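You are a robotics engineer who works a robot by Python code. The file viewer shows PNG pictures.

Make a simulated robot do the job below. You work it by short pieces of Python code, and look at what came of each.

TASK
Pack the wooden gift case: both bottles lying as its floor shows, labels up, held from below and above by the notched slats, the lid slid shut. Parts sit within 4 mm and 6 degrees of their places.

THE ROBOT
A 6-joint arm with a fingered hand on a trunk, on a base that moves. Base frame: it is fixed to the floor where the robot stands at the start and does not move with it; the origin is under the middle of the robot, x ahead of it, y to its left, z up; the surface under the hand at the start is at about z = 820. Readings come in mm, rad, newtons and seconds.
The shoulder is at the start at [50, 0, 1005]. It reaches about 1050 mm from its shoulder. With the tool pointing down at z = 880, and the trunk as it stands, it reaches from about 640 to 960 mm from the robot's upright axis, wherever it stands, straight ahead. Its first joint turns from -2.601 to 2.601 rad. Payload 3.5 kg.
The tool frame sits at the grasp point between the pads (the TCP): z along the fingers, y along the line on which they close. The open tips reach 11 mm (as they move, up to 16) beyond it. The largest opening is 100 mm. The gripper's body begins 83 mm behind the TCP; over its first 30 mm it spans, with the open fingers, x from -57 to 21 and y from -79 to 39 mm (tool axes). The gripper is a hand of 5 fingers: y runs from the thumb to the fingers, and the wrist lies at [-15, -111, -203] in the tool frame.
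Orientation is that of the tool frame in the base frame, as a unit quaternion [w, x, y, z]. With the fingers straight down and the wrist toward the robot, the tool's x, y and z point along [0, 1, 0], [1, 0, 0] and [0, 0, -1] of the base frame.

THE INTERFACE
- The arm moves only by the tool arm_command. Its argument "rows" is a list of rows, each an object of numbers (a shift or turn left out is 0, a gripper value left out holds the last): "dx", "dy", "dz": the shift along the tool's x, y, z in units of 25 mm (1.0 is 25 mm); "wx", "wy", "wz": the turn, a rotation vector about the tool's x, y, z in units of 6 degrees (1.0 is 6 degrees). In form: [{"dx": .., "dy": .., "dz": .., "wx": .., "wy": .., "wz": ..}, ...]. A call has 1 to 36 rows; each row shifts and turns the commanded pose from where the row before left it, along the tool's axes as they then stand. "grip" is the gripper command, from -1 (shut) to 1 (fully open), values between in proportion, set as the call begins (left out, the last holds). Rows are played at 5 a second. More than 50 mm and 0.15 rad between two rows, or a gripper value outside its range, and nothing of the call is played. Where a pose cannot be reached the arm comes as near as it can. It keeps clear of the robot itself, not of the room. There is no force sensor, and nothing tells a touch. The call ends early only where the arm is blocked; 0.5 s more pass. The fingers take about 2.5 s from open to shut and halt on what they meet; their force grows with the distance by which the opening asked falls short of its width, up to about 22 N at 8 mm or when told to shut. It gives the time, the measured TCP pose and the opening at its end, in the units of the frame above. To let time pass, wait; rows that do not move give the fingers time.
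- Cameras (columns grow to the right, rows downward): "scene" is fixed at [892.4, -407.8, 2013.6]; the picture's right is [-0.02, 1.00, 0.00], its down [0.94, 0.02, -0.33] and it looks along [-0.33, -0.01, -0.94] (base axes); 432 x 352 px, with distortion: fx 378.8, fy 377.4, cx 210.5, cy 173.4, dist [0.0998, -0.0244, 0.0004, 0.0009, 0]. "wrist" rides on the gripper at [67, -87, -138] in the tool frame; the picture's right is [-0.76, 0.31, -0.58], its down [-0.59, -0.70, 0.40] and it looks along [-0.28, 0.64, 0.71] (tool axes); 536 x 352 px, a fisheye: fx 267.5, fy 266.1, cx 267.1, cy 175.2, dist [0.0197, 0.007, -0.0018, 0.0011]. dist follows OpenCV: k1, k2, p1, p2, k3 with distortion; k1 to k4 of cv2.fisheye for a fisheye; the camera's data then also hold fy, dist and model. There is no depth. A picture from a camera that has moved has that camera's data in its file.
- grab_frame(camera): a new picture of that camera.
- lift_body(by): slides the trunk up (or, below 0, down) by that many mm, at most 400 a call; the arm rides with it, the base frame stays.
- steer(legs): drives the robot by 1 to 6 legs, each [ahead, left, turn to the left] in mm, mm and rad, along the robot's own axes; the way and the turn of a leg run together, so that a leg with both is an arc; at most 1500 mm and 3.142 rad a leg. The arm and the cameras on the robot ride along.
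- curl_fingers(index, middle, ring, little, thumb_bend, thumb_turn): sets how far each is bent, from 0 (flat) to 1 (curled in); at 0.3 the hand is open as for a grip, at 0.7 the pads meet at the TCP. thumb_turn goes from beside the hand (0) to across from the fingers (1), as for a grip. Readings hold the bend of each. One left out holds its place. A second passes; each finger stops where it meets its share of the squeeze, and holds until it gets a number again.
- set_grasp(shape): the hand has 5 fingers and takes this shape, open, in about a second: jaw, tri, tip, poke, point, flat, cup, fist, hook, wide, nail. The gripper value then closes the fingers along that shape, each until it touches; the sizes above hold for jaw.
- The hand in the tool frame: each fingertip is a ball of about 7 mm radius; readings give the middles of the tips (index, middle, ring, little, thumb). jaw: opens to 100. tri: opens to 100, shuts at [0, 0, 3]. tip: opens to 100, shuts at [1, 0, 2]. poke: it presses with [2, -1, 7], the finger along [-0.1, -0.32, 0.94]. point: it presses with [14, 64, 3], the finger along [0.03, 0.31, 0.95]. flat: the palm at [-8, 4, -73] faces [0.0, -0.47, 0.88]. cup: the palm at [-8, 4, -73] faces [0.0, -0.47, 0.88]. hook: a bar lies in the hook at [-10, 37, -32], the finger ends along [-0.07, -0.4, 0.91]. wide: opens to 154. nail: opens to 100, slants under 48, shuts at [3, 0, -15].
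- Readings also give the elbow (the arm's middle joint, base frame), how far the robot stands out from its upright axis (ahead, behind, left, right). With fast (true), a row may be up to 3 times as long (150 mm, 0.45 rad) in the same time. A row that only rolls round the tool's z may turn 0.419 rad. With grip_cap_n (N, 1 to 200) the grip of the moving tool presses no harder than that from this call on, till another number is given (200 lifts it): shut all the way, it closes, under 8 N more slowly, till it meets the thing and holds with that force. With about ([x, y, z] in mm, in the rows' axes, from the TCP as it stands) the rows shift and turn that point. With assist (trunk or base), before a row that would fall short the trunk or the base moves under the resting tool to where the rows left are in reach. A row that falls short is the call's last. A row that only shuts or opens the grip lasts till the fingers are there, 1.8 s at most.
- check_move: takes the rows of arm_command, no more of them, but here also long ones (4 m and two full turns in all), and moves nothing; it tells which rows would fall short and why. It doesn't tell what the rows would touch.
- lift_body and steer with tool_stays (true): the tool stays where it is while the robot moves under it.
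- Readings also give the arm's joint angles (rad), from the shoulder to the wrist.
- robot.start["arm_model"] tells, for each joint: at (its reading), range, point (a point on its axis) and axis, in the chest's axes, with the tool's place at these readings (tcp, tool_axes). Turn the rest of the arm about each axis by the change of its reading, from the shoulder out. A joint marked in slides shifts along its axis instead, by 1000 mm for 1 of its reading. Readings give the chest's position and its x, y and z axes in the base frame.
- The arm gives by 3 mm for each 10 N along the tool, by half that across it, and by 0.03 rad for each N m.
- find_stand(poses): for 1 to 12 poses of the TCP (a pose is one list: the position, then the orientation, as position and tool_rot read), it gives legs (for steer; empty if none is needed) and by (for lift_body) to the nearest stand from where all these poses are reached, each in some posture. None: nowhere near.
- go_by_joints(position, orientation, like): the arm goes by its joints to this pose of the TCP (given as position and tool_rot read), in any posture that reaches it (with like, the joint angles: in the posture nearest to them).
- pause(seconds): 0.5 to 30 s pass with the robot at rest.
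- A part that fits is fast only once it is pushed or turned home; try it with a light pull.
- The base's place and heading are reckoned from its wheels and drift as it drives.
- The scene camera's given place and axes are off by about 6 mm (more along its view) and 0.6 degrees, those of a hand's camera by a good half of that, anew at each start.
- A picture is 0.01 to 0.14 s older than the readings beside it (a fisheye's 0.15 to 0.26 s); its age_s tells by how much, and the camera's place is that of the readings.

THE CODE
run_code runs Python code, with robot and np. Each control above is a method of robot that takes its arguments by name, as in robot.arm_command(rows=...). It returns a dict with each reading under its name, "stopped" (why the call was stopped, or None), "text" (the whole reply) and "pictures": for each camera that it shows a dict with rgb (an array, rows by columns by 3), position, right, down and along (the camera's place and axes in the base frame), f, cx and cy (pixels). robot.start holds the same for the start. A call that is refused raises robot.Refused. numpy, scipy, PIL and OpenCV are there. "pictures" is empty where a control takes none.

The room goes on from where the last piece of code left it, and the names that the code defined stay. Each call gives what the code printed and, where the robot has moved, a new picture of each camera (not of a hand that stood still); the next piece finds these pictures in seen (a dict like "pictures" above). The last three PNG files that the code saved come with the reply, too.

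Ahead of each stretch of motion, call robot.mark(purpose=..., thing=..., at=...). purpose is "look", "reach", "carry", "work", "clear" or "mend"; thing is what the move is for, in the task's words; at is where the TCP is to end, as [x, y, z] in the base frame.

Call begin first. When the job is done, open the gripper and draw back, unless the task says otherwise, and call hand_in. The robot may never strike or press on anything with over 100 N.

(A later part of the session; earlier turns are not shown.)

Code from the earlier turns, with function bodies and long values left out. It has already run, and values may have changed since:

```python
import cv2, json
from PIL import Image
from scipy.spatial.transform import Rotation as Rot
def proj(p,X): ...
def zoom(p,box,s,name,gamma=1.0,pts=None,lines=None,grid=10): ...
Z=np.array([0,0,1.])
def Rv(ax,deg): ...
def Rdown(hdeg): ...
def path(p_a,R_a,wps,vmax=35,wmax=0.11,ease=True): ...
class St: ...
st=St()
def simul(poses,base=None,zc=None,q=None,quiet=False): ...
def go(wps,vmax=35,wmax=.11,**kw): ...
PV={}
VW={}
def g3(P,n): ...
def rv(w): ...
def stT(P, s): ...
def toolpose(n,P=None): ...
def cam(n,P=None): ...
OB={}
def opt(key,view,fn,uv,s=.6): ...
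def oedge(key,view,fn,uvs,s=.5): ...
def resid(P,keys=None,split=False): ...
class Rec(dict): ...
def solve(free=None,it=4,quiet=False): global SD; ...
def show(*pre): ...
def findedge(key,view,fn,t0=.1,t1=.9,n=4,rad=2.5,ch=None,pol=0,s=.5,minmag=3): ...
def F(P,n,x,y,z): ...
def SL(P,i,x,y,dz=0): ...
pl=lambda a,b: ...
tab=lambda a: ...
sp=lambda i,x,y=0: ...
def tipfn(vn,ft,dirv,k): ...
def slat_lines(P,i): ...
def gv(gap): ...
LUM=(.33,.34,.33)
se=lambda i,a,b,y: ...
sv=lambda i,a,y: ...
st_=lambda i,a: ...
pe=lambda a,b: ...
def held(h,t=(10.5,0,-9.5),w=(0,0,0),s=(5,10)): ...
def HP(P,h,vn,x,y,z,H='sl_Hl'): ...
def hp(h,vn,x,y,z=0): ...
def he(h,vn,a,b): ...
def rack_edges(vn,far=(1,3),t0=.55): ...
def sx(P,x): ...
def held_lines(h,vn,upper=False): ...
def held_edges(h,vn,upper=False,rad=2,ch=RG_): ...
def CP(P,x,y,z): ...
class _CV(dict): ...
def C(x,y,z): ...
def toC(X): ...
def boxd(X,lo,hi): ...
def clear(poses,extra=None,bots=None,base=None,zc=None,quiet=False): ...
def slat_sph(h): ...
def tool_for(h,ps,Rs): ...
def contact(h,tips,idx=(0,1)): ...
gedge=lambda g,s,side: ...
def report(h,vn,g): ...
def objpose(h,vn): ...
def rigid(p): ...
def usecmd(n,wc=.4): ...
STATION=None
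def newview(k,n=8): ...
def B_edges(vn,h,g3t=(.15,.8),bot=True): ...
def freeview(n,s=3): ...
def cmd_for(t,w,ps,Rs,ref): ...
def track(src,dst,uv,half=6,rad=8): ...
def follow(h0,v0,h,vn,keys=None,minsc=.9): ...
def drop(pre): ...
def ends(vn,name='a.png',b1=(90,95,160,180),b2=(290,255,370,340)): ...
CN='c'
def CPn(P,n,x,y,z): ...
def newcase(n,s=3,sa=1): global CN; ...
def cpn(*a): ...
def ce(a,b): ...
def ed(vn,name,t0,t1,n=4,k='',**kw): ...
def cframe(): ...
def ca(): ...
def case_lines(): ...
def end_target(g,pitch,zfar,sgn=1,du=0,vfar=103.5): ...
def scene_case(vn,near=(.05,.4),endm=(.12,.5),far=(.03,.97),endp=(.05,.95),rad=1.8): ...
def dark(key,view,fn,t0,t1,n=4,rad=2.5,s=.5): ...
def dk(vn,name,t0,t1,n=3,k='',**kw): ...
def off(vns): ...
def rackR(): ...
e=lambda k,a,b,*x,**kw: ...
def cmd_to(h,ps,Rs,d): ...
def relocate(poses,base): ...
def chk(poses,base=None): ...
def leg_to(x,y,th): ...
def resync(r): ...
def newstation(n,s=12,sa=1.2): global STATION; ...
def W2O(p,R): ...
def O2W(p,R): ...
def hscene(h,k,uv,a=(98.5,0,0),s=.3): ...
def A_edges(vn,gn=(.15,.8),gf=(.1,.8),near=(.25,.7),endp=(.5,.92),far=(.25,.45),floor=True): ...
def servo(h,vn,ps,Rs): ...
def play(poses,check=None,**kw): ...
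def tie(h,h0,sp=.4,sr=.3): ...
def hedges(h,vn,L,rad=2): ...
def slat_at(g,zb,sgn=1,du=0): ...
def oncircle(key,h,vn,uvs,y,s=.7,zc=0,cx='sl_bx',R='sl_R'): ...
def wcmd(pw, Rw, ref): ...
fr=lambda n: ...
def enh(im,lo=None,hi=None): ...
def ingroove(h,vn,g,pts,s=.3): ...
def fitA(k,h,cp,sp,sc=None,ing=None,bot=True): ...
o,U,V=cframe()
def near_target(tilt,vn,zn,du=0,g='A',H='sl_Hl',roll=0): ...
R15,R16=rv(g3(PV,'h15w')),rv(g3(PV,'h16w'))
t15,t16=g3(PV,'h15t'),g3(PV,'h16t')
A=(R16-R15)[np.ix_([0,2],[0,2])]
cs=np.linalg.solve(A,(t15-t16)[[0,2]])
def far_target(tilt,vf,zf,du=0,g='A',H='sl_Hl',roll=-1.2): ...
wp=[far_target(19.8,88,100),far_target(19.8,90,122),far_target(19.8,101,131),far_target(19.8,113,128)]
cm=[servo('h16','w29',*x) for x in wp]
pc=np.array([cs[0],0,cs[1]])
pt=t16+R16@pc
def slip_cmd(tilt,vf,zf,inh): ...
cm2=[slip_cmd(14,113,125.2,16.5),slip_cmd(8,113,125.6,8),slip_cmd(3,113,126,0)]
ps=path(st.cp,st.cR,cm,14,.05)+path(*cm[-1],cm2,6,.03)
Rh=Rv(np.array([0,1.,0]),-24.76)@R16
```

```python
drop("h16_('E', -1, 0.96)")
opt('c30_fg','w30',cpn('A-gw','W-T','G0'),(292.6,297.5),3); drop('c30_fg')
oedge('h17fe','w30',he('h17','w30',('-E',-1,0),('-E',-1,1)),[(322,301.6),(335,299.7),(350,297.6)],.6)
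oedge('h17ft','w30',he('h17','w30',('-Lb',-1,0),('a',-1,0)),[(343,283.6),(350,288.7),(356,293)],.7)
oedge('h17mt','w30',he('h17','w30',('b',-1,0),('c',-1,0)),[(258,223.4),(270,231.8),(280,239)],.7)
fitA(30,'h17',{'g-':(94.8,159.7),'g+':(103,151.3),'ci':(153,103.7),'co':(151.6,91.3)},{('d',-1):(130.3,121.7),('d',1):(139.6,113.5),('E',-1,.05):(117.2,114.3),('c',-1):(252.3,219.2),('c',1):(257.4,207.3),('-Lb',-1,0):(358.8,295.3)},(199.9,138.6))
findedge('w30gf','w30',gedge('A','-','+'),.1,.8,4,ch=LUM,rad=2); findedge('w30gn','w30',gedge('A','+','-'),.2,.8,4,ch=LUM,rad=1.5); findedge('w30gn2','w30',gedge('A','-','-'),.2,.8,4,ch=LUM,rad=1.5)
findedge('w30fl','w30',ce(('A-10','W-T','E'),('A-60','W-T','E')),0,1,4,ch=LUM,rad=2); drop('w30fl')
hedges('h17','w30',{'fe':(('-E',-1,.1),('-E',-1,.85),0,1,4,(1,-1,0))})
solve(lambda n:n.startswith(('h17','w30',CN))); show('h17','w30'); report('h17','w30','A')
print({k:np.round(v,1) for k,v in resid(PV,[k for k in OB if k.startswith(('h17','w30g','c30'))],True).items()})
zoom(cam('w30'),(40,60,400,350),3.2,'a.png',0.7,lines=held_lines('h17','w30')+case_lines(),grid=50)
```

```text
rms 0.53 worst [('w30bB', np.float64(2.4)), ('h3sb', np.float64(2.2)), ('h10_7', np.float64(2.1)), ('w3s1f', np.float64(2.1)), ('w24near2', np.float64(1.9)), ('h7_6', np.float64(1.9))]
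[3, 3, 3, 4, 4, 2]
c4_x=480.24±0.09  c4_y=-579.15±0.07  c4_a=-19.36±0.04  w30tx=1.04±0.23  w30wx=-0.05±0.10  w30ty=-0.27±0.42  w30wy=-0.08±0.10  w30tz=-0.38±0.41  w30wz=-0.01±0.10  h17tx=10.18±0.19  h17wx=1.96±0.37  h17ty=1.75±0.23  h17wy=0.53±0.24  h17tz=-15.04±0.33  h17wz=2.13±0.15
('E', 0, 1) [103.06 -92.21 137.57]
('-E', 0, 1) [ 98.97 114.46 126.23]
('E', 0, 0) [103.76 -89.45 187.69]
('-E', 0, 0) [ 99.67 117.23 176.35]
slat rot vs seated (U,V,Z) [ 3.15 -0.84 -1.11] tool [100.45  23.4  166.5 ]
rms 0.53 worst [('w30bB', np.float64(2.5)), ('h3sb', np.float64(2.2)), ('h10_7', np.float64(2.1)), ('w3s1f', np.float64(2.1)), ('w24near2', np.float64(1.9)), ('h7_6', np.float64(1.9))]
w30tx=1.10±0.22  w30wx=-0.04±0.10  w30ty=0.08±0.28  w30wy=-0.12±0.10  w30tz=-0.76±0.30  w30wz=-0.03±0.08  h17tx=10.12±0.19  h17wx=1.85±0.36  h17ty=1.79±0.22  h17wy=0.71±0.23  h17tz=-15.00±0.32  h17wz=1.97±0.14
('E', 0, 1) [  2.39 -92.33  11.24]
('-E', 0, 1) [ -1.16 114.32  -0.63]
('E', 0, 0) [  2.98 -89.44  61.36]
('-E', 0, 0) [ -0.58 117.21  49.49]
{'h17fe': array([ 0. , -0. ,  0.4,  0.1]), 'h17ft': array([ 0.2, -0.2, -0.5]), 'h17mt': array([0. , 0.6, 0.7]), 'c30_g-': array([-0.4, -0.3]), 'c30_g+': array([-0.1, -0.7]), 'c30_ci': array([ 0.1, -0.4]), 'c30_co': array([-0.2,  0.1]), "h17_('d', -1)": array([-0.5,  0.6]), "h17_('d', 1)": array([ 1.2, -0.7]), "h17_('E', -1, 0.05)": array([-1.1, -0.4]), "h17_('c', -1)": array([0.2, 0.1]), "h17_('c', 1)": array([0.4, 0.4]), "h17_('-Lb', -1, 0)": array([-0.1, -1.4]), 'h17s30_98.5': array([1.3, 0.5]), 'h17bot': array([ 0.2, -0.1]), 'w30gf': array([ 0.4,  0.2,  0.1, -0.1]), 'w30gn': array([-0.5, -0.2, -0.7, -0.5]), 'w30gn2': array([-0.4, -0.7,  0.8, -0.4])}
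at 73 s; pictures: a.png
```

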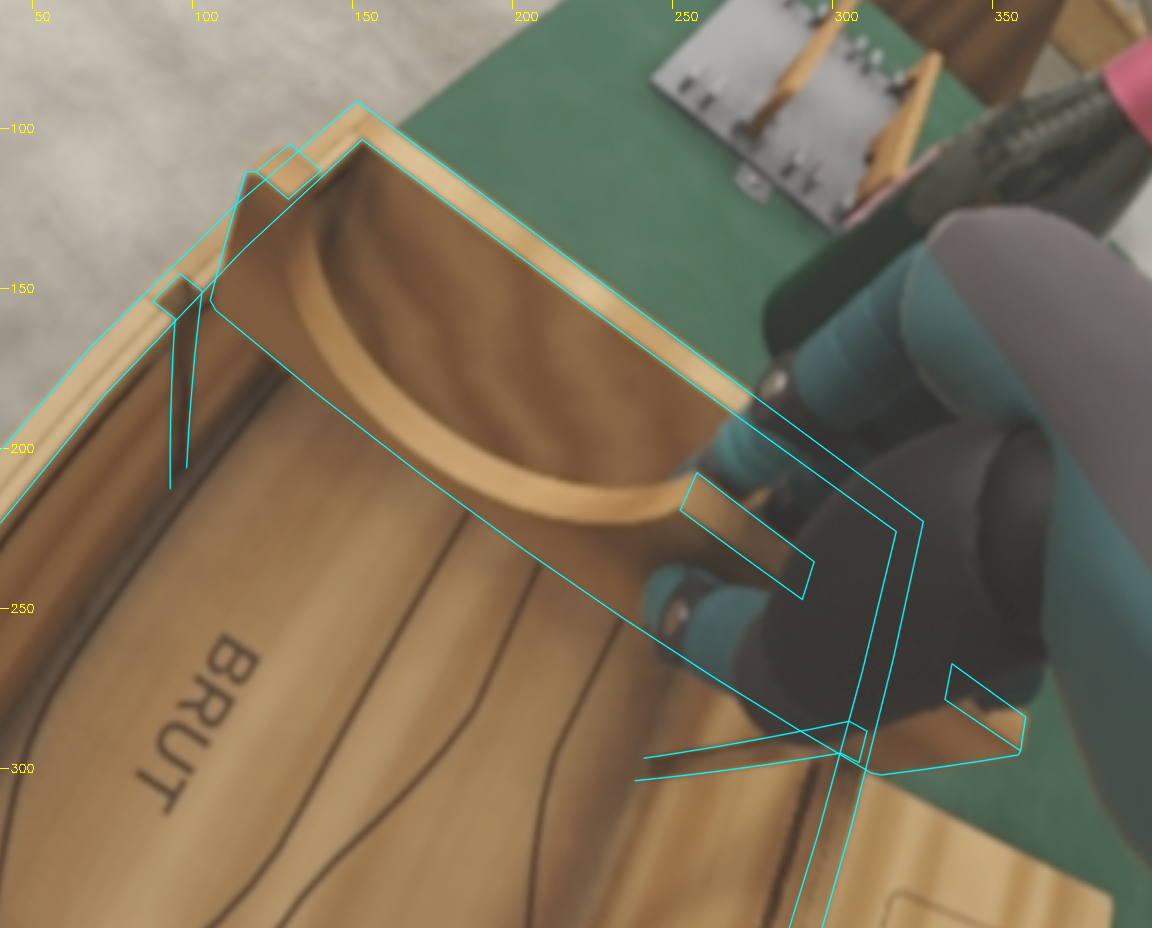

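```python
from scipy.ndimage import gaussian_filter
def track(v0,v1,box,sr=12):
    x0,y0,x1,y1=box
    def g(v):
        im=VW[v]['rgb'].astype(np.float32); return cv2.resize(im[y0-sr:y1+sr,x0-sr:x1+sr],None,fx=4,fy=4,interpolation=cv2.INTER_CUBIC)
    a=g(v0)[4*sr:-4*sr,4*sr:-4*sr]; r=cv2.matchTemplate(g(v1),a,cv2.TM_CCOEFF_NORMED); _,m,_,l=cv2.minMaxLoc(r)
    return (l[0]/4-sr,l[1]/4-sr,round(m,2))
cm=[servo('h17','w30',*far_target(3,v,z,roll=-.8)) for v,z in [(112,128),(103.8,128),(103.6,126),(103.5,120)]]
robot.mark(purpose='mend',thing='lower notched slat',at=[float(x) for x in cm[-1][0]])
go(cm,vmax=3.5,wmax=.02)
newview(31); tie('h18','h17',1,1.5)
zoom(cam('w31'),(40,60,400,350),3.2,'a.png',0.7,lines=held_lines('h18','w31')+case_lines(),grid=50)
zoom(cam('w31'),(70,70,190,190),7,'b.png',0.75,grid=10)
zoom(cam('w31'),(280,255,380,335),9,'c.png',0.7,grid=10)
```

```text
t 74.5 stopped None pos [ 524.7 -479.   980.6] err [-0.44  0.02  0.96] rot err deg [ 0.3   0.01 -0.26] gap 6.0
 q [0.613, 1.532, 0.0, 0.063, 0.658, -1.384, -1.314] chest [-66.1, -640.4, 1199.9] base [-68.8, -641.2, 0.633]
 tips [[5.3, 11.5, 3.9], [-13.3, 10.5, 5.2], [-22.2, -21.4, -51.8], [-33.2, -19.6, -55.1], [-0.1, -8.6, 2.3]] bend [0.67, 0.65, 1.0, 1.0, 0.7, 1.0]
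at 74 s; pictures: scene, wrist, a.png, b.png, c.png
```

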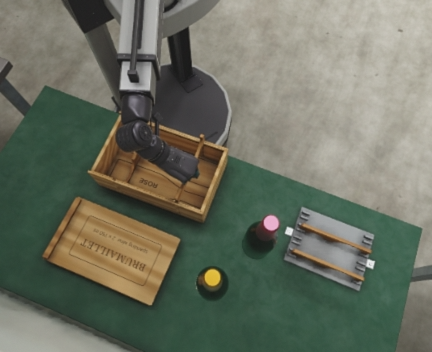

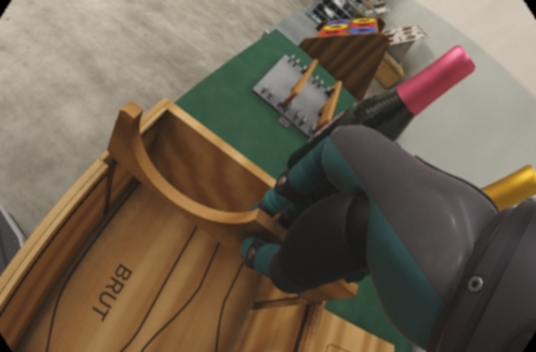

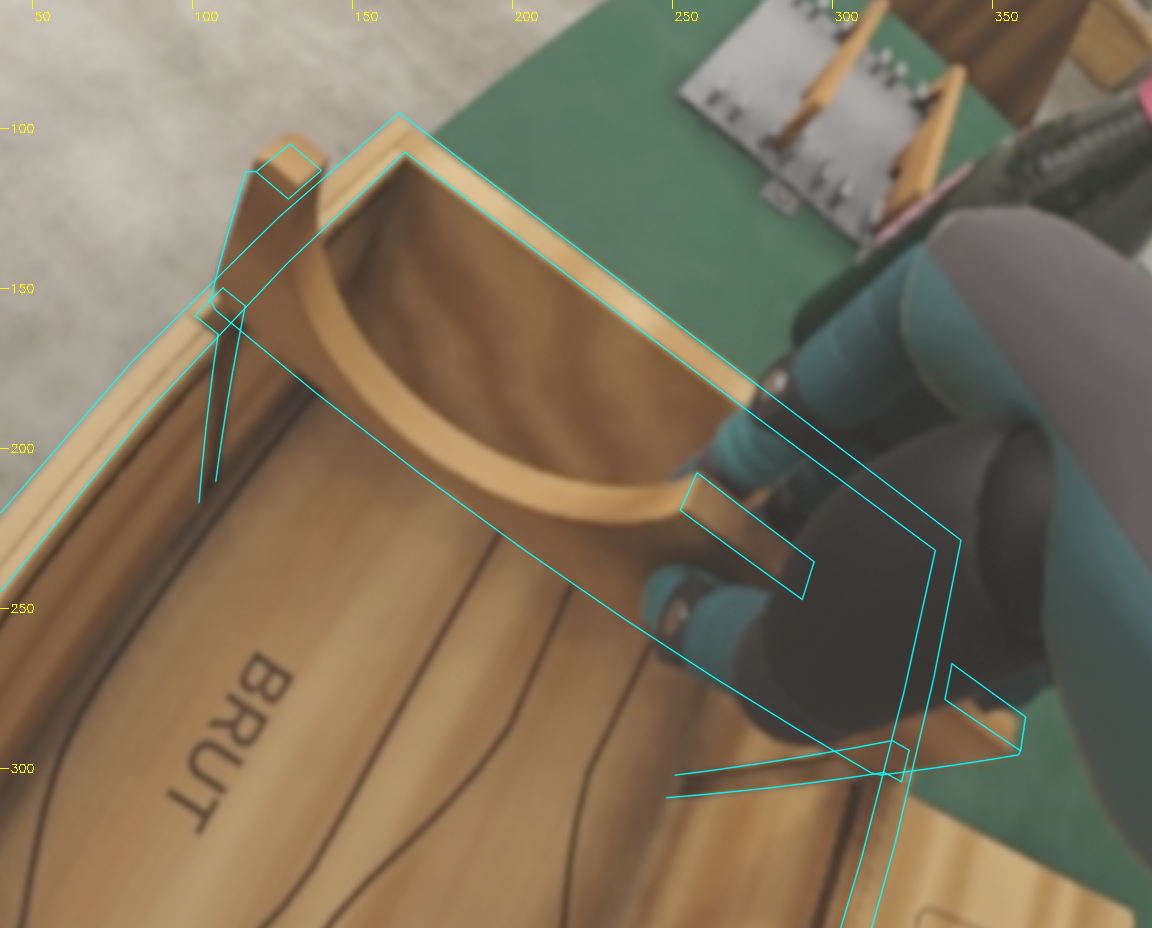

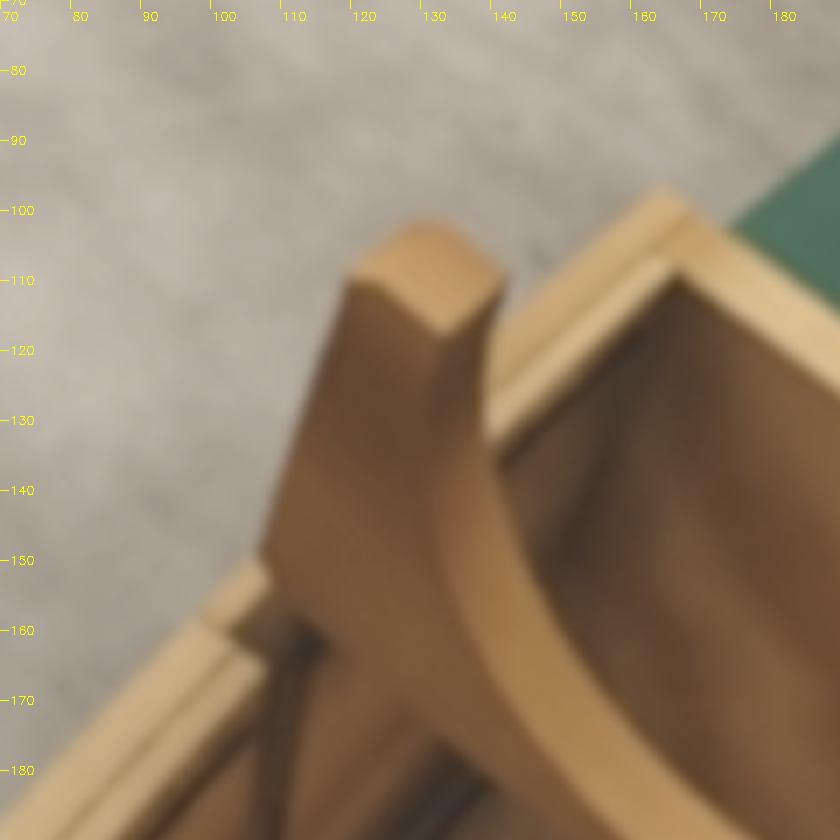

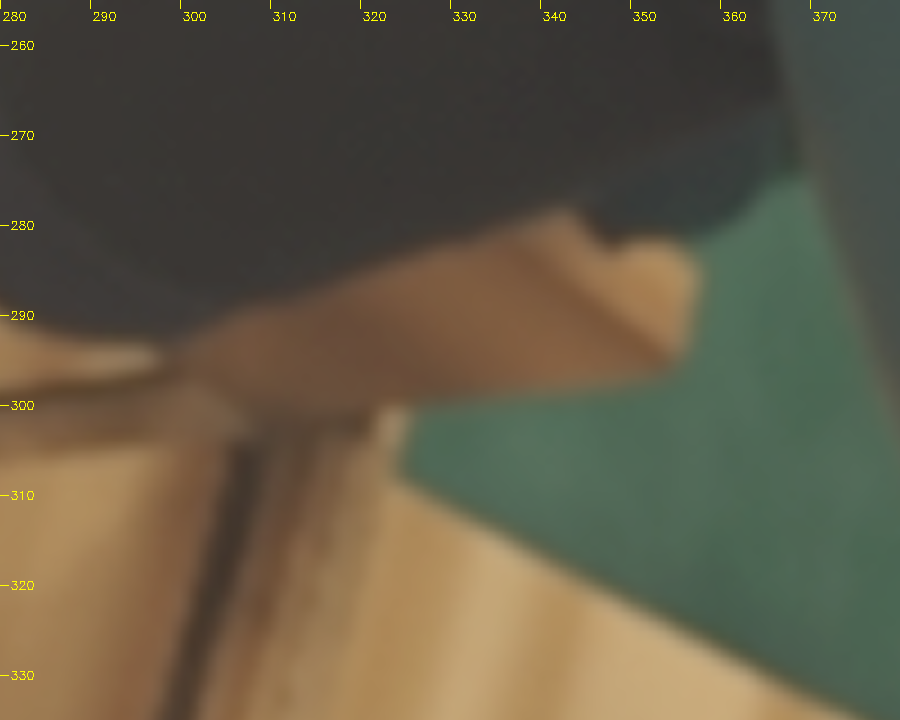

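```python
def fitA2(k,h,cp,sp,sc=None,ing=None,fe=True,img=True):
    vn='w%d'%k
    CP={'g+':('A+gw','-(W-T)','H'),'g-':('A-gw','-(W-T)','H'),'ci':('L-TE','-W+T','H'),'co':('L','-W','H')}
    for n,uv in cp.items(): opt('c%d_%s'%(k,n),vn,cpn(*CP[n]),uv,.7)
    for a,uv in sp.items(): opt('%s_%s'%(h,a),vn,hp(h,vn,*a),uv)
    if sc: hscene(h,k,sc)
    if ing: ingroove(h,vn,'A',ing,.5)
    fr=lambda n:n.startswith((h,vn,CN))
    solve(fr,quiet=True,it=3)
    scene_case('s%d'%k,near=(.05,.35),endm=(.12,.5))
    n=[len(dk(vn,nm,a,b)) for nm,a,b in (('bO',.2,.9),('bI',.7,.95))]+[len(ed(vn,'endp',.55,.9)),len(ed(vn,'endpi',.55,.88)),len(ed(vn,'near',.28,.55,4,ch=(1,0,-1)))]
    findedge(vn+'gf',vn,gedge('A','-','+'),.1,.6,4,ch=LUM,rad=2); findedge(vn+'gn2',vn,gedge('A','-','-'),.2,.7,4,ch=LUM,rad=1.5)
    if fe: hedges(h,vn,{'fe':(('-E',-1,.1),('-E',-1,.6),0,1,3,(1,-1,0))})
    solve(fr,it=3,quiet=True); print(n); show(h,vn,CN)
    for a in [('E',0,1),('-E',0,1),('E',0,0),('-E',0,0)]: print(a,toC(HP(PV,h,vn,*a))-[PV['c_A'],0,0])
    p,R=objpose(h,vn); print('slat rot vs seated (U,V,Z)',np.degrees(Rot.from_matrix(R@Rdown(ca()+90).T).as_rotvec())@np.array([U,V,Z]).T,'tool',toC(toolpose(vn)[0]))
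    if img: zoom(cam(vn),(40,40,400,350),3.2,'a.png',0.7,lines=held_lines(h,vn)+case_lines(),grid=50)
SP={('d',-1):(133.2,117.8),('d',1):(142.6,109.5),('E',-1,.05):(119.5,109.7),('-Lb',-1,0):(355.3,295.8)}
d=track('w30','w31',(245,208,272,228)); print(d)
SP[('c',-1)]=(252.3+d[0],219.2+d[1]); SP[('c',1)]=(257.4+d[0],207.3+d[1])
opt('h18eb','w31',hp('h18','w31','E',-1,.945),(107,148.8),.8)
fitA2(31,'h18',{'g-':(108.6,165.5),'ci':(166.7,108.8),'co':(164.7,96.3)},SP)
```

```text
(1.0, 0.25, 0.98)
[3, 3, 4, 4, 3]
c4_x=480.25±0.08  c4_y=-579.16±0.06  c4_a=-19.35±0.04  w31tx=-0.56±0.21  w31wx=-0.01±0.11  w31ty=0.67±0.31  w31wy=0.00±0.10  w31tz=0.21±0.32  w31wz=-0.05±0.08  h18tx=9.75±0.19  h18wx=1.28±0.63  h18ty=2.09±0.24  h18wy=2.55±0.26  h18tz=-14.97±0.33  h18wz=2.43±0.16
('E', 0, 1) [   3.04 -106.03  135.94]
('-E', 0, 1) [  0.71 100.1  116.91]
('E', 0, 0) [   3.05 -101.42  185.94]
('-E', 0, 0) [  0.72 104.72 166.9 ]
slat rot vs seated (U,V,Z) [ 5.28 -0.04 -0.64] tool [101.35  10.73 160.96]
at 74 s; pictures: a.png
```

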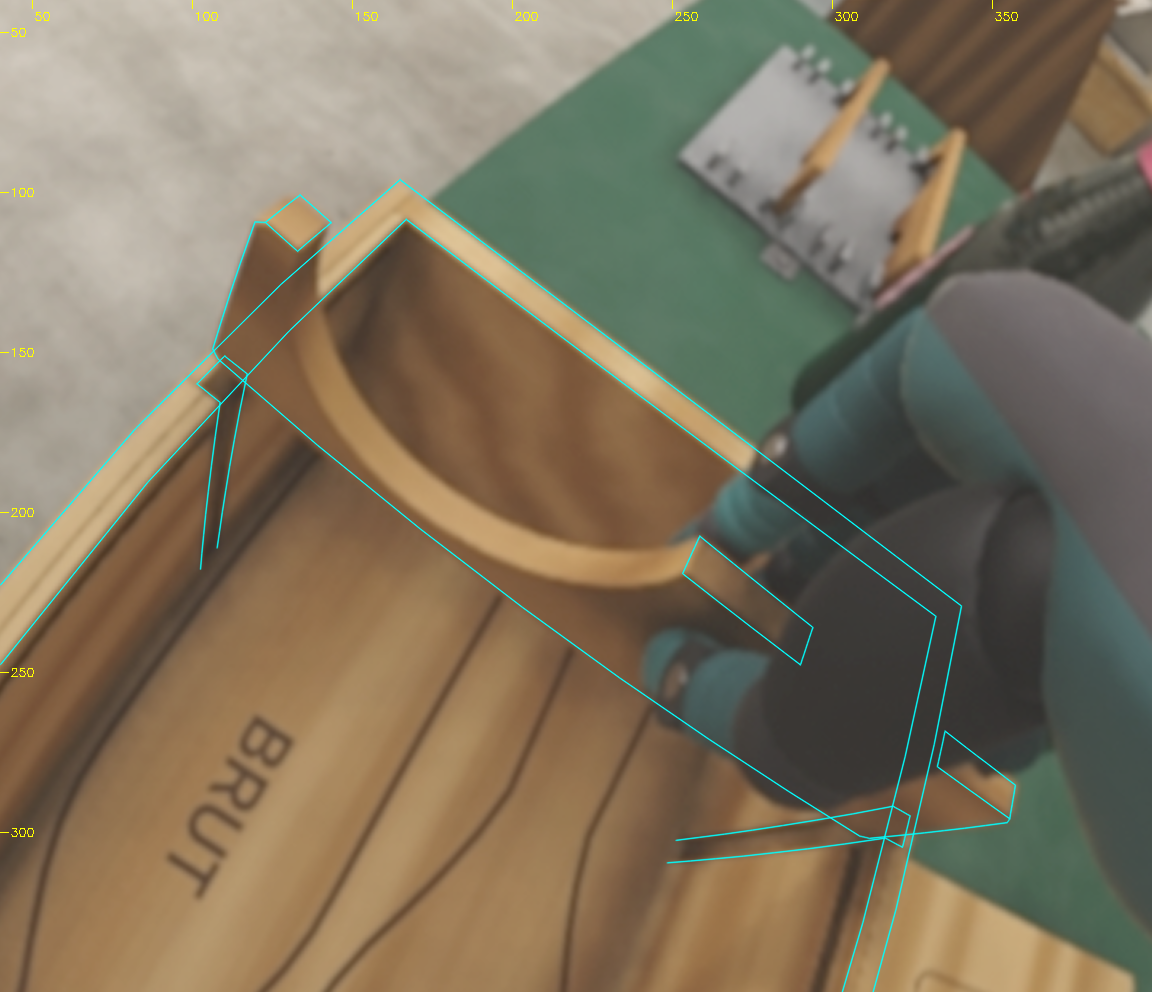

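```python
cm=[servo('h18','w31',*far_target(*a,roll=-.4)) for a in [(5,102.6,116.5),(4.2,103,113.5)]]
robot.mark(purpose='mend',thing='lower notched slat',at=[float(x) for x in cm[-1][0]])
go(cm,vmax=2.5,wmax=.01)
newview(32); tie('h19','h18',1,1.5)
def autoA(k,h,k0,SP0,CP0,**kw):
    v0,v1='w%d'%k0,'w%d'%k; SP={}; CP={}
    for a,uv in SP0.items():
        x,y=int(round(uv[0])),int(round(uv[1])); d=track(v0,v1,(x-5,y-5,x+6,y+6),8); print(a,d,end='; ')
        if d[2]>.85: SP[a]=(uv[0]+d[0],uv[1]+d[1])
    print(); return SP
SP2=autoA(32,'h19',31,SP,None)
zoom(cam('w32'),(70,70,190,190),7,'b.png',0.75,grid=10)
zoom(cam('w32'),(280,255,380,335),9,'c.png',0.7,grid=10)
```

```text
t 76.0 stopped None pos [ 526.9 -481.5  973.1] err [ 0.24 -0.43 -1.46] rot err deg [ 0.01 -0.1  -0.43] gap 6.0
 q [0.609, 1.524, 0.0, 0.061, 0.646, -1.365, -1.337] chest [-66.1, -640.4, 1199.9] base [-68.8, -641.2, 0.633]
 tips [[5.3, 11.5, 3.9], [-13.3, 10.5, 5.2], [-22.2, -21.4, -51.8], [-33.2, -19.6, -55.1], [-0.1, -8.6, 2.3]] bend [0.67, 0.65, 1.0, 1.0, 0.7, 1.0]
('d', -1) (0.0, 0.0, 1.0); ('d', 1) (0.0, 0.25, 0.86); ('E', -1, 0.05) (0.0, 0.0, 1.0); ('-Lb', -1, 0) (-0.25, 0.0, 1.0); ('c', -1) (0.0, 0.0, 1.0); ('c', 1) (0.25, 0.0, 0.99);
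at 76 s; pictures: scene, wrist, b.png, c.png
```

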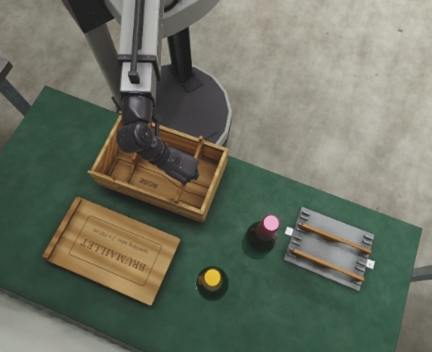

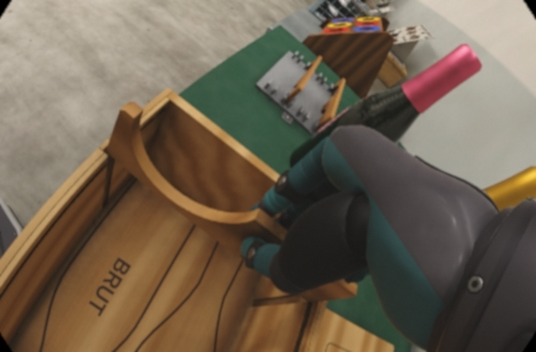

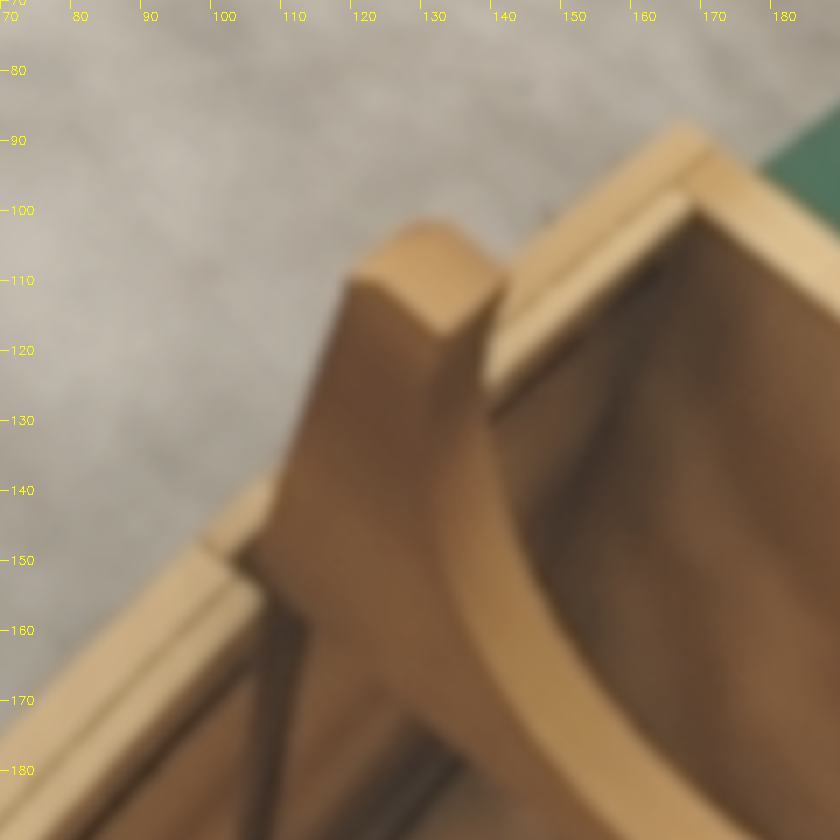

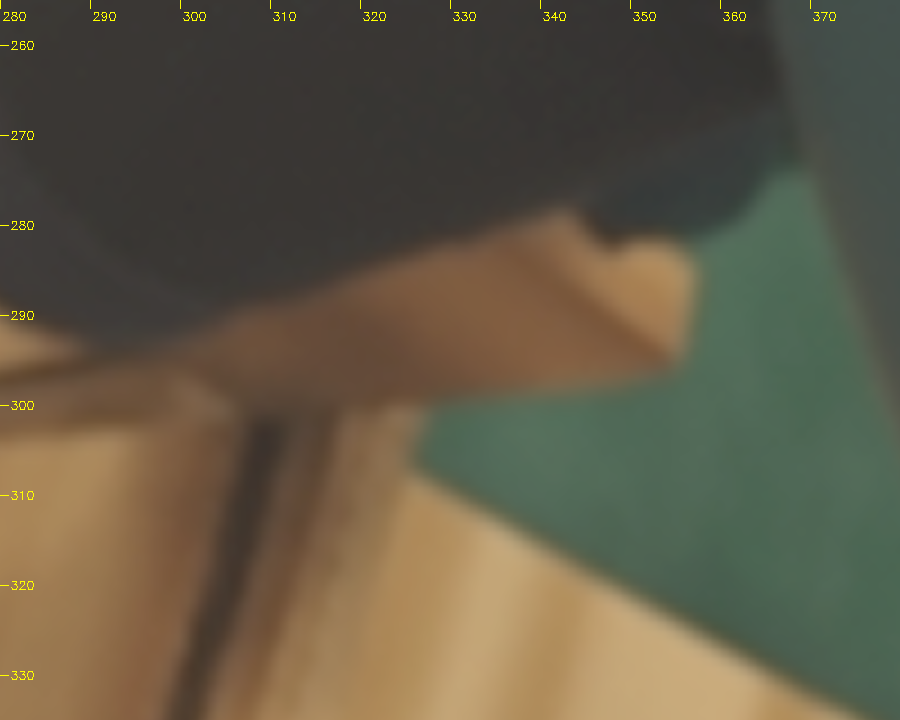

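```python
drop('h19')
def fitcase(k,h,cp,img=True):
    vn='w%d'%k
    CP={'g+':('A+gw','-(W-T)','H'),'g-':('A-gw','-(W-T)','H'),'ci':('L-TE','-W+T','H'),'co':('L','-W','H'),'fo':('A-gw','W','H')}
    for n,uv in cp.items(): opt('c%d_%s'%(k,n),vn,cpn(*CP[n]),uv,.7)
    fr=lambda n:n.startswith((vn,CN))
    if cp: solve(fr,quiet=True,it=2)
    for it in range(2):
        if it==0: scene_case('s%d'%k,near=(.05,.35),endm=(.12,.5))
        n=[len(dk(vn,nm,a,b)) for nm,a,b in (('bO',.2,.9),('bI',.7,.95))]+[len(ed(vn,'endp',.55,.9)),len(ed(vn,'endpi',.55,.88)),len(ed(vn,'near',.28,.55,4,ch=(1,0,-1))),len(ed(vn,'far',.25,.35,2))]
        findedge(vn+'gf',vn,gedge('A','-','+'),.1,.6,4,ch=LUM,rad=2); findedge(vn+'gn2',vn,gedge('A','-','-'),.2,.7,4,ch=LUM,rad=1.5)
        solve(fr,it=2,quiet=True)
    print(n); show(vn,CN)
    for a in [('E',0,1),('-E',0,1),('E',0,0),('-E',0,0)]: print(a,toC(HP(PV,h,vn,*a))-[PV['c_A'],0,0])
    p,R=objpose(h,vn); print('slat rot vs seated (U,V,Z)',np.degrees(Rot.from_matrix(R@Rdown(ca()+90).T).as_rotvec())@np.array([U,V,Z]).T,'tool',toC(toolpose(vn)[0]))
    if img: zoom(cam(vn),(40,40,400,350),3.2,'a.png',0.7,lines=held_lines(h,vn)+case_lines(),grid=50)
fitcase(32,'h18',{'g-':(108,155.5),'ci':(169.3,99.7),'co':(167.7,86.8)})
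```

```text
[3, 3, 4, 4, 3, 1]
c4_x=480.26±0.07  c4_y=-579.17±0.06  c4_a=-19.35±0.03  w32tx=-0.65±0.20  w32wx=0.06±0.11  w32ty=1.11±0.29  w32wy=0.16±0.10  w32tz=0.24±0.27  w32wz=-0.07±0.08
('E', 0, 1) [   0.99 -103.8   127.06]
('-E', 0, 1) [  0.16 102.7  112.25]
('E', 0, 0) [   1.56 -100.21  177.13]
('-E', 0, 0) [  0.73 106.29 162.33]
slat rot vs seated (U,V,Z) [ 4.1  -0.66 -0.21] tool [100.53  12.45 154.47]
at 76 s; pictures: a.png
```

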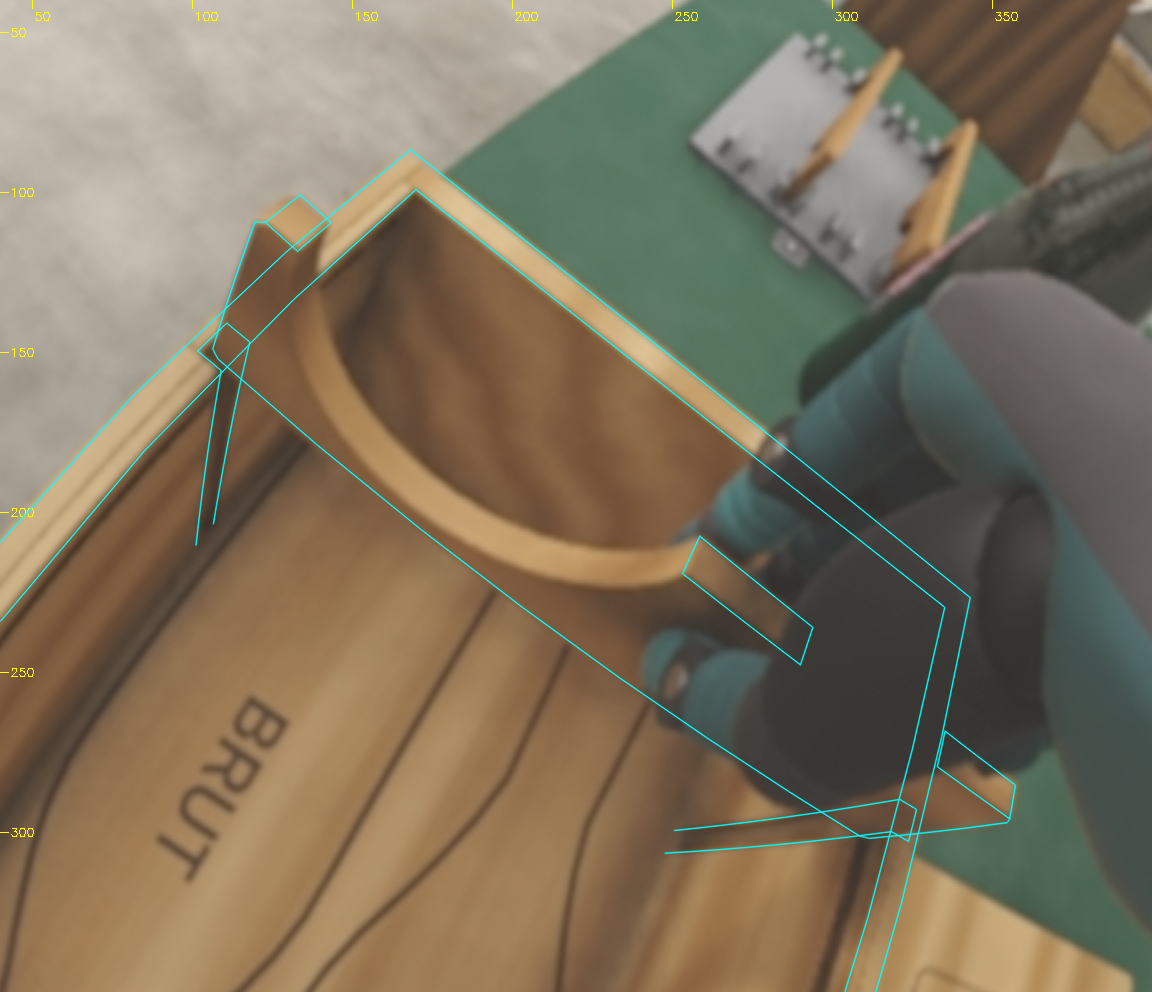

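```python
def slipchk(k,k0=31,SP0=None):
    SP0=SP if SP0 is None else SP0
    return autoA(k,None,k0,SP0,None)
cm=[servo('h18','w32',*far_target(*a,roll=-.6,du=.1)) for a in [(4.1,102.7,112.2),(3.7,102.9,106)]]
robot.mark(purpose='mend',thing='lower notched slat',at=[float(x) for x in cm[-1][0]])
play([cm[0]]+path(*cm[0],cm[1:],2.5,.01))
newview(33); slipchk(33); fitcase(33,'h18',{})
```

```text
t 77.2 stopped None pos [ 527.1 -482.2  968.2] err [ 0.65 -0.77  0.53] rot err deg [0.19 0.16 0.07] gap 6.0
 q [0.611, 1.513, 0.0, 0.063, 0.649, -1.363, -1.353] chest [-66.1, -640.3, 1199.9] base [-68.8, -641.2, 0.633]
 tips [[5.3, 11.5, 3.9], [-13.3, 10.5, 5.2], [-22.2, -21.4, -51.8], [-33.2, -19.6, -55.1], [-0.1, -8.6, 2.3]] bend [0.67, 0.65, 1.0, 1.0, 0.7, 1.0]
('d', -1) (2.0, -2.25, 1.0); ('d', 1) (1.75, -1.75, 0.85); ('E', -1, 0.05) (1.75, -2.5, 1.0); ('-Lb', -1, 0) (-2.0, 1.25, 0.99); ('c', -1) (1.0, 0.25, 1.0); ('c', 1) (1.0, 0.25, 0.98); 
[3, 3, 4, 4, 3, 1]
c4_x=480.26±0.07  c4_y=-579.17±0.05  c4_a=-19.34±0.03  w33tx=-0.75±0.22  w33wx=0.00±0.11  w33ty=1.23±0.30  w33wy=0.00±0.10  w33tz=0.47±0.27  w33wz=-0.08±0.09
('E', 0, 1) [  -1.16 -103.36  121.67]
('-E', 0, 1) [  0.3  103.18 107.58]
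('E', 0, 0) [ -0.68 -99.95 171.75]
('-E', 0, 0) [  0.79 106.59 157.67]
slat rot vs seated (U,V,Z) [ 3.9  -0.54  0.42] tool [ 99.57  12.8  149.48]
at 77 s; pictures: scene, wrist, a.png
```

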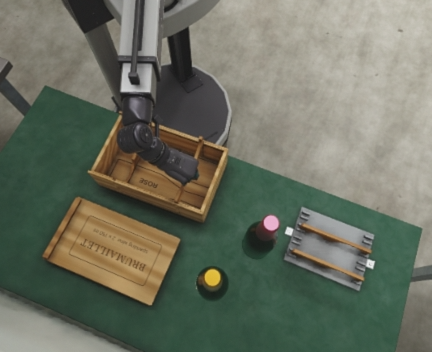

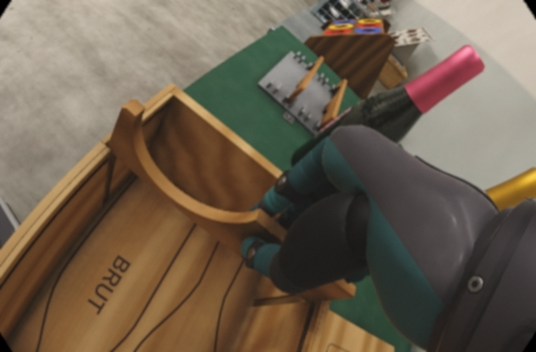

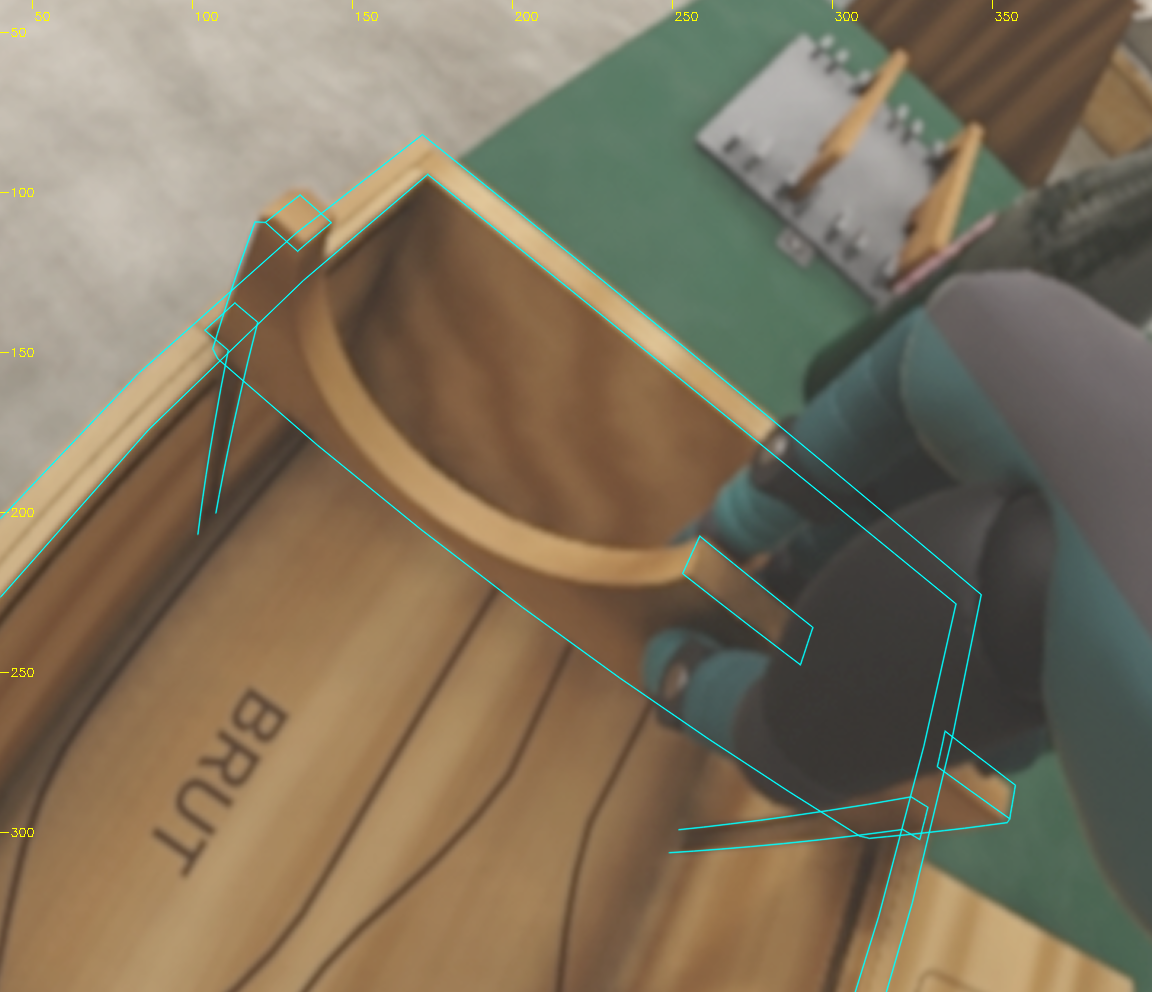

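```python
def refit(k,h,h0='h18',k0=31,SP0=None):
    vn='w%d'%k; v0='w%d'%k0; SP0=SP if SP0 is None else SP0; S2=autoA(k,None,k0,SP0,None); drop(h); tie(h,h0,1.5,3)
    for a,uv in S2.items():
        q=proj(cam(v0),HP(PV,h0,v0,*(tuple(a)+(0,))[:3]))[0]+np.array(uv)-SP0[a]
        opt('%s_%s'%(h,a),vn,hp(h,vn,*a),q,.25)
    def pin(P):
        c=rv(g3(PV,h0+'w')).T@(np.array([-1.9,.7,2.7])-g3(PV,h0+'t')); return (g3(P,h+'t')+rv(g3(P,h+'w'))@c-[-1.9,.7,2.7])/np.array([.4,.3,.4])
    OB[h+'pin']=('f',None,pin,None,1)
    solve(lambda n:n.startswith(h),it=3,quiet=True); print('change t',g3(PV,h+'t')-g3(PV,h0+'t'),'w',g3(PV,h+'w')-g3(PV,h0+'w'))
    for a in [('E',0,1),('-E',0,1),('E',0,0),('-E',0,0)]: print(a,toC(HP(PV,h,vn,*a))-[PV['c_A'],0,0])
    p,R=objpose(h,vn); print('slat rot vs seated (U,V,Z)',np.degrees(Rot.from_matrix(R@Rdown(ca()+90).T).as_rotvec())@np.array([U,V,Z]).T)
refit(33,'h20')
a=zoom(cam('w32'),(90,125,130,175),14,'b.png',0.75,grid=5); b=zoom(cam('w33'),(90,125,130,175),14,'b.png',0.75,grid=5); Image.fromarray(np.hstack([a,b])).save('b.png')
```

```text
('d', -1) (2.0, -2.25, 1.0); ('d', 1) (1.75, -1.75, 0.85); ('E', -1, 0.05) (1.75, -2.5, 1.0); ('-Lb', -1, 0) (-2.0, 1.25, 0.99); ('c', -1) (1.0, 0.25, 1.0); ('c', 1) (1.0, 0.25, 0.98); 
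change t [-0.43 -0.14 -0.32] w [-0.54  1.25  0.27]
('E', 0, 1) [  -0.39 -103.84  124.34]
('-E', 0, 1) [  0.17 102.34 105.7 ]
('E', 0, 0) [ -0.36 -99.32 174.34]
('-E', 0, 0) [  0.21 106.86 155.7 ]
slat rot vs seated (U,V,Z) [ 5.17 -0.04  0.16]
at 77 s; pictures: b.png
```

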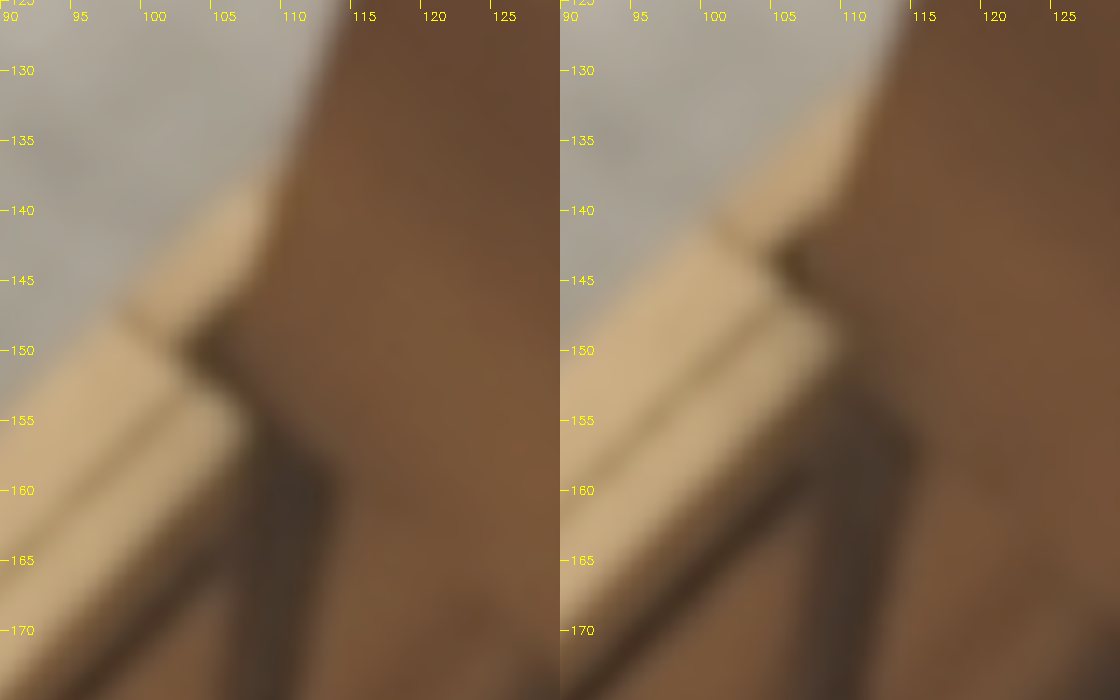

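```python
def nudge(dn=0,df=0,dv=0,zn=0,zf=0,base=None):
    # shift near/far end in u (dn,df), v, and height (zn,zf) ; pinch is 115 from near end, 92 from far end
    o,U,V=cframe(); Rst,_=stT(PV,STATION); U=Rst.T@U; V=Rst.T@V; p,R=(st.cp,st.cR) if base is None else base
    f=115/207; d=U*(dn+(df-dn)*f)+V*dv+Z*(zn+(zf-zn)*f)
    return p+d,Rv(Z,np.degrees((df-dn)/207))@Rv(U,np.degrees((zn-zf)/207))@R
c1=nudge(dn=1.5,df=0)
print((c1[1]@st.cR.T@(-115*V)+115*V+c1[0]-st.cp)@np.array([U,V,Z]).T)
robot.mark(purpose='mend',thing='lower notched slat',at=[float(x) for x in c1[0]])
play([nudge(dn=.75),c1])
newview(34); fitcase(34,'h18',{},img=False); refit(34,'h21')
a=zoom(cam('w33'),(90,125,130,175),14,'b.png',0.75,grid=5); b=zoom(cam('w34'),(90,125,130,175),14,'b.png',0.75,grid=5); Image.fromarray(np.hstack([a,b])).save('b.png')
```

```text
[ 1.5  -0.01  0.  ]
t 77.9 stopped None pos [ 527.3 -481.7  968.3] err [ 0.64 -0.9   0.63] rot err deg [ 0.18  0.17 -0.21] gap 6.0
 q [0.611, 1.513, 0.0, 0.061, 0.649, -1.358, -1.344] chest [-66.1, -640.4, 1199.9] base [-68.8, -641.2, 0.633]
 tips [[5.3, 11.5, 3.9], [-13.3, 10.5, 5.2], [-22.2, -21.4, -51.8], [-33.2, -19.6, -55.1], [-0.1, -8.6, 2.3]] bend [0.67, 0.65, 1.0, 1.0, 0.7, 1.0]
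[3, 3, 4, 4, 3, 1]
c4_x=480.24±0.06  c4_y=-579.17±0.05  c4_a=-19.36±0.03  w34tx=-1.05±0.21  w34wx=-0.03±0.11  w34ty=0.20±0.30  w34wy=-0.05±0.10  w34tz=-0.95±0.27  w34wz=0.24±0.09
('E', 0, 1) [  -0.71 -103.1   120.04]
('-E', 0, 1) [ -0.16 103.45 106.05]
('E', 0, 0) [ -0.23 -99.71 170.13]
('-E', 0, 0) [  0.32 106.84 156.14]
slat rot vs seated (U,V,Z) [ 3.87 -0.54  0.17] tool [ 99.52  13.04 147.91]
('d', -1) (2.75, -3.0, 1.0); ('d', 1) (3.0, -3.75, 0.82); ('E', -1, 0.05) (2.25, -3.5, 0.99); ('-Lb', -1, 0) (-3.0, 1.5, 0.99); ('c', -1) (1.25, 0.5, 1.0); ('c', 1) (1.25, 0.5, 0.97); 
change t [-0.61 -0.23 -0.37] w [-0.65  1.88  0.26]
('E', 0, 1) [   0.05 -103.84  123.93]
('-E', 0, 1) [ -0.26 102.14 103.14]
('E', 0, 0) [ -0.01 -98.8  173.88]
('-E', 0, 0) [ -0.31 107.18 153.09]
slat rot vs seated (U,V,Z) [ 5.77  0.06 -0.09]
at 78 s; pictures: scene, wrist, b.png
```

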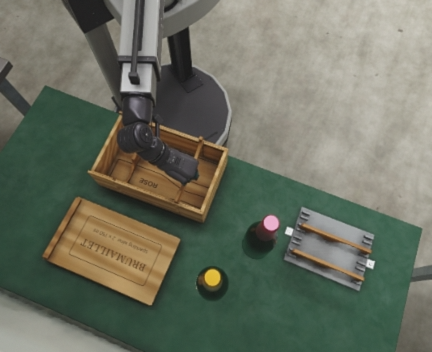

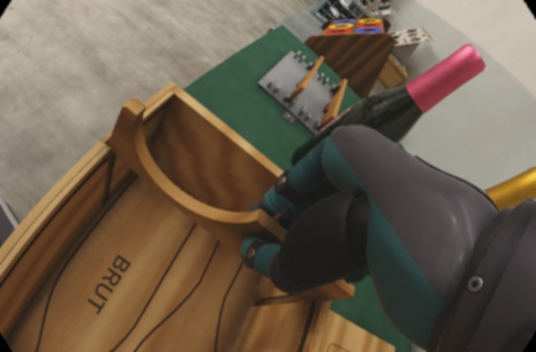

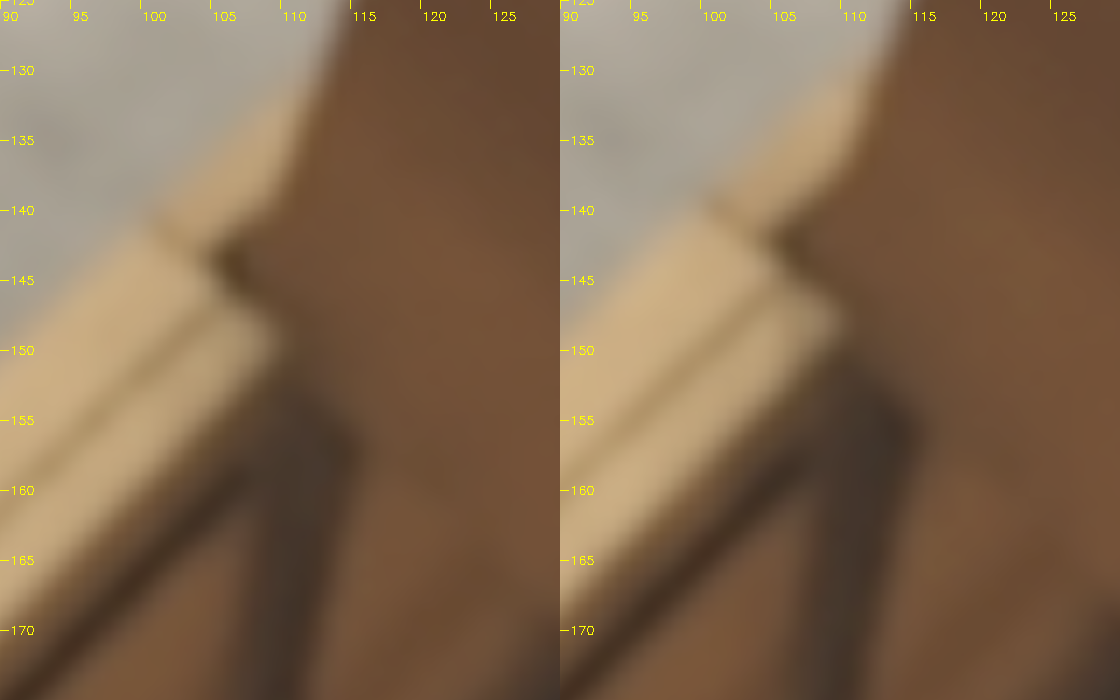

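```python
def big(vn,box,s,lo,hi,lines=None,n=0):
    c=dict(cam(vn)); im=c['rgb'].astype(float); c['rgb']=np.clip((im-lo)/(hi-lo)*255,0,255)
    return zoom(c,box,s,'tmp.png',0.8,grid=5,lines=lines)
f=lambda *a:CPn(PV,CN,*a)
Ls=[[f('A-gw','-(W-T+gd)','H'),f('A-gw','-(W-To)','H'),f('A-gw','-(W-To)','Hl'),f('A-gw','-(W-T)','Hl'),f('A-30','-(W-T)','Hl')]]+held_lines('h21','w34')
a=big('w34',(95,130,135,175),15,20,150); b=big('w34',(95,130,135,175),15,20,150,Ls); Image.fromarray(np.hstack([a,b])).save('a.png')
a=big('w31',(95,140,135,185),15,20,190); b=big('w29',(95,112,135,157),15,20,190); Image.fromarray(np.hstack([a,b])).save('b.png')
a=big('w30',(80,135,120,180),15,20,190); b=big('w27',(88,95,128,140),15,20,190); Image.fromarray(np.hstack([a,b])).save('c.png')
```

```text
at 78 s; pictures: b.png, tmp.png, c.png
```

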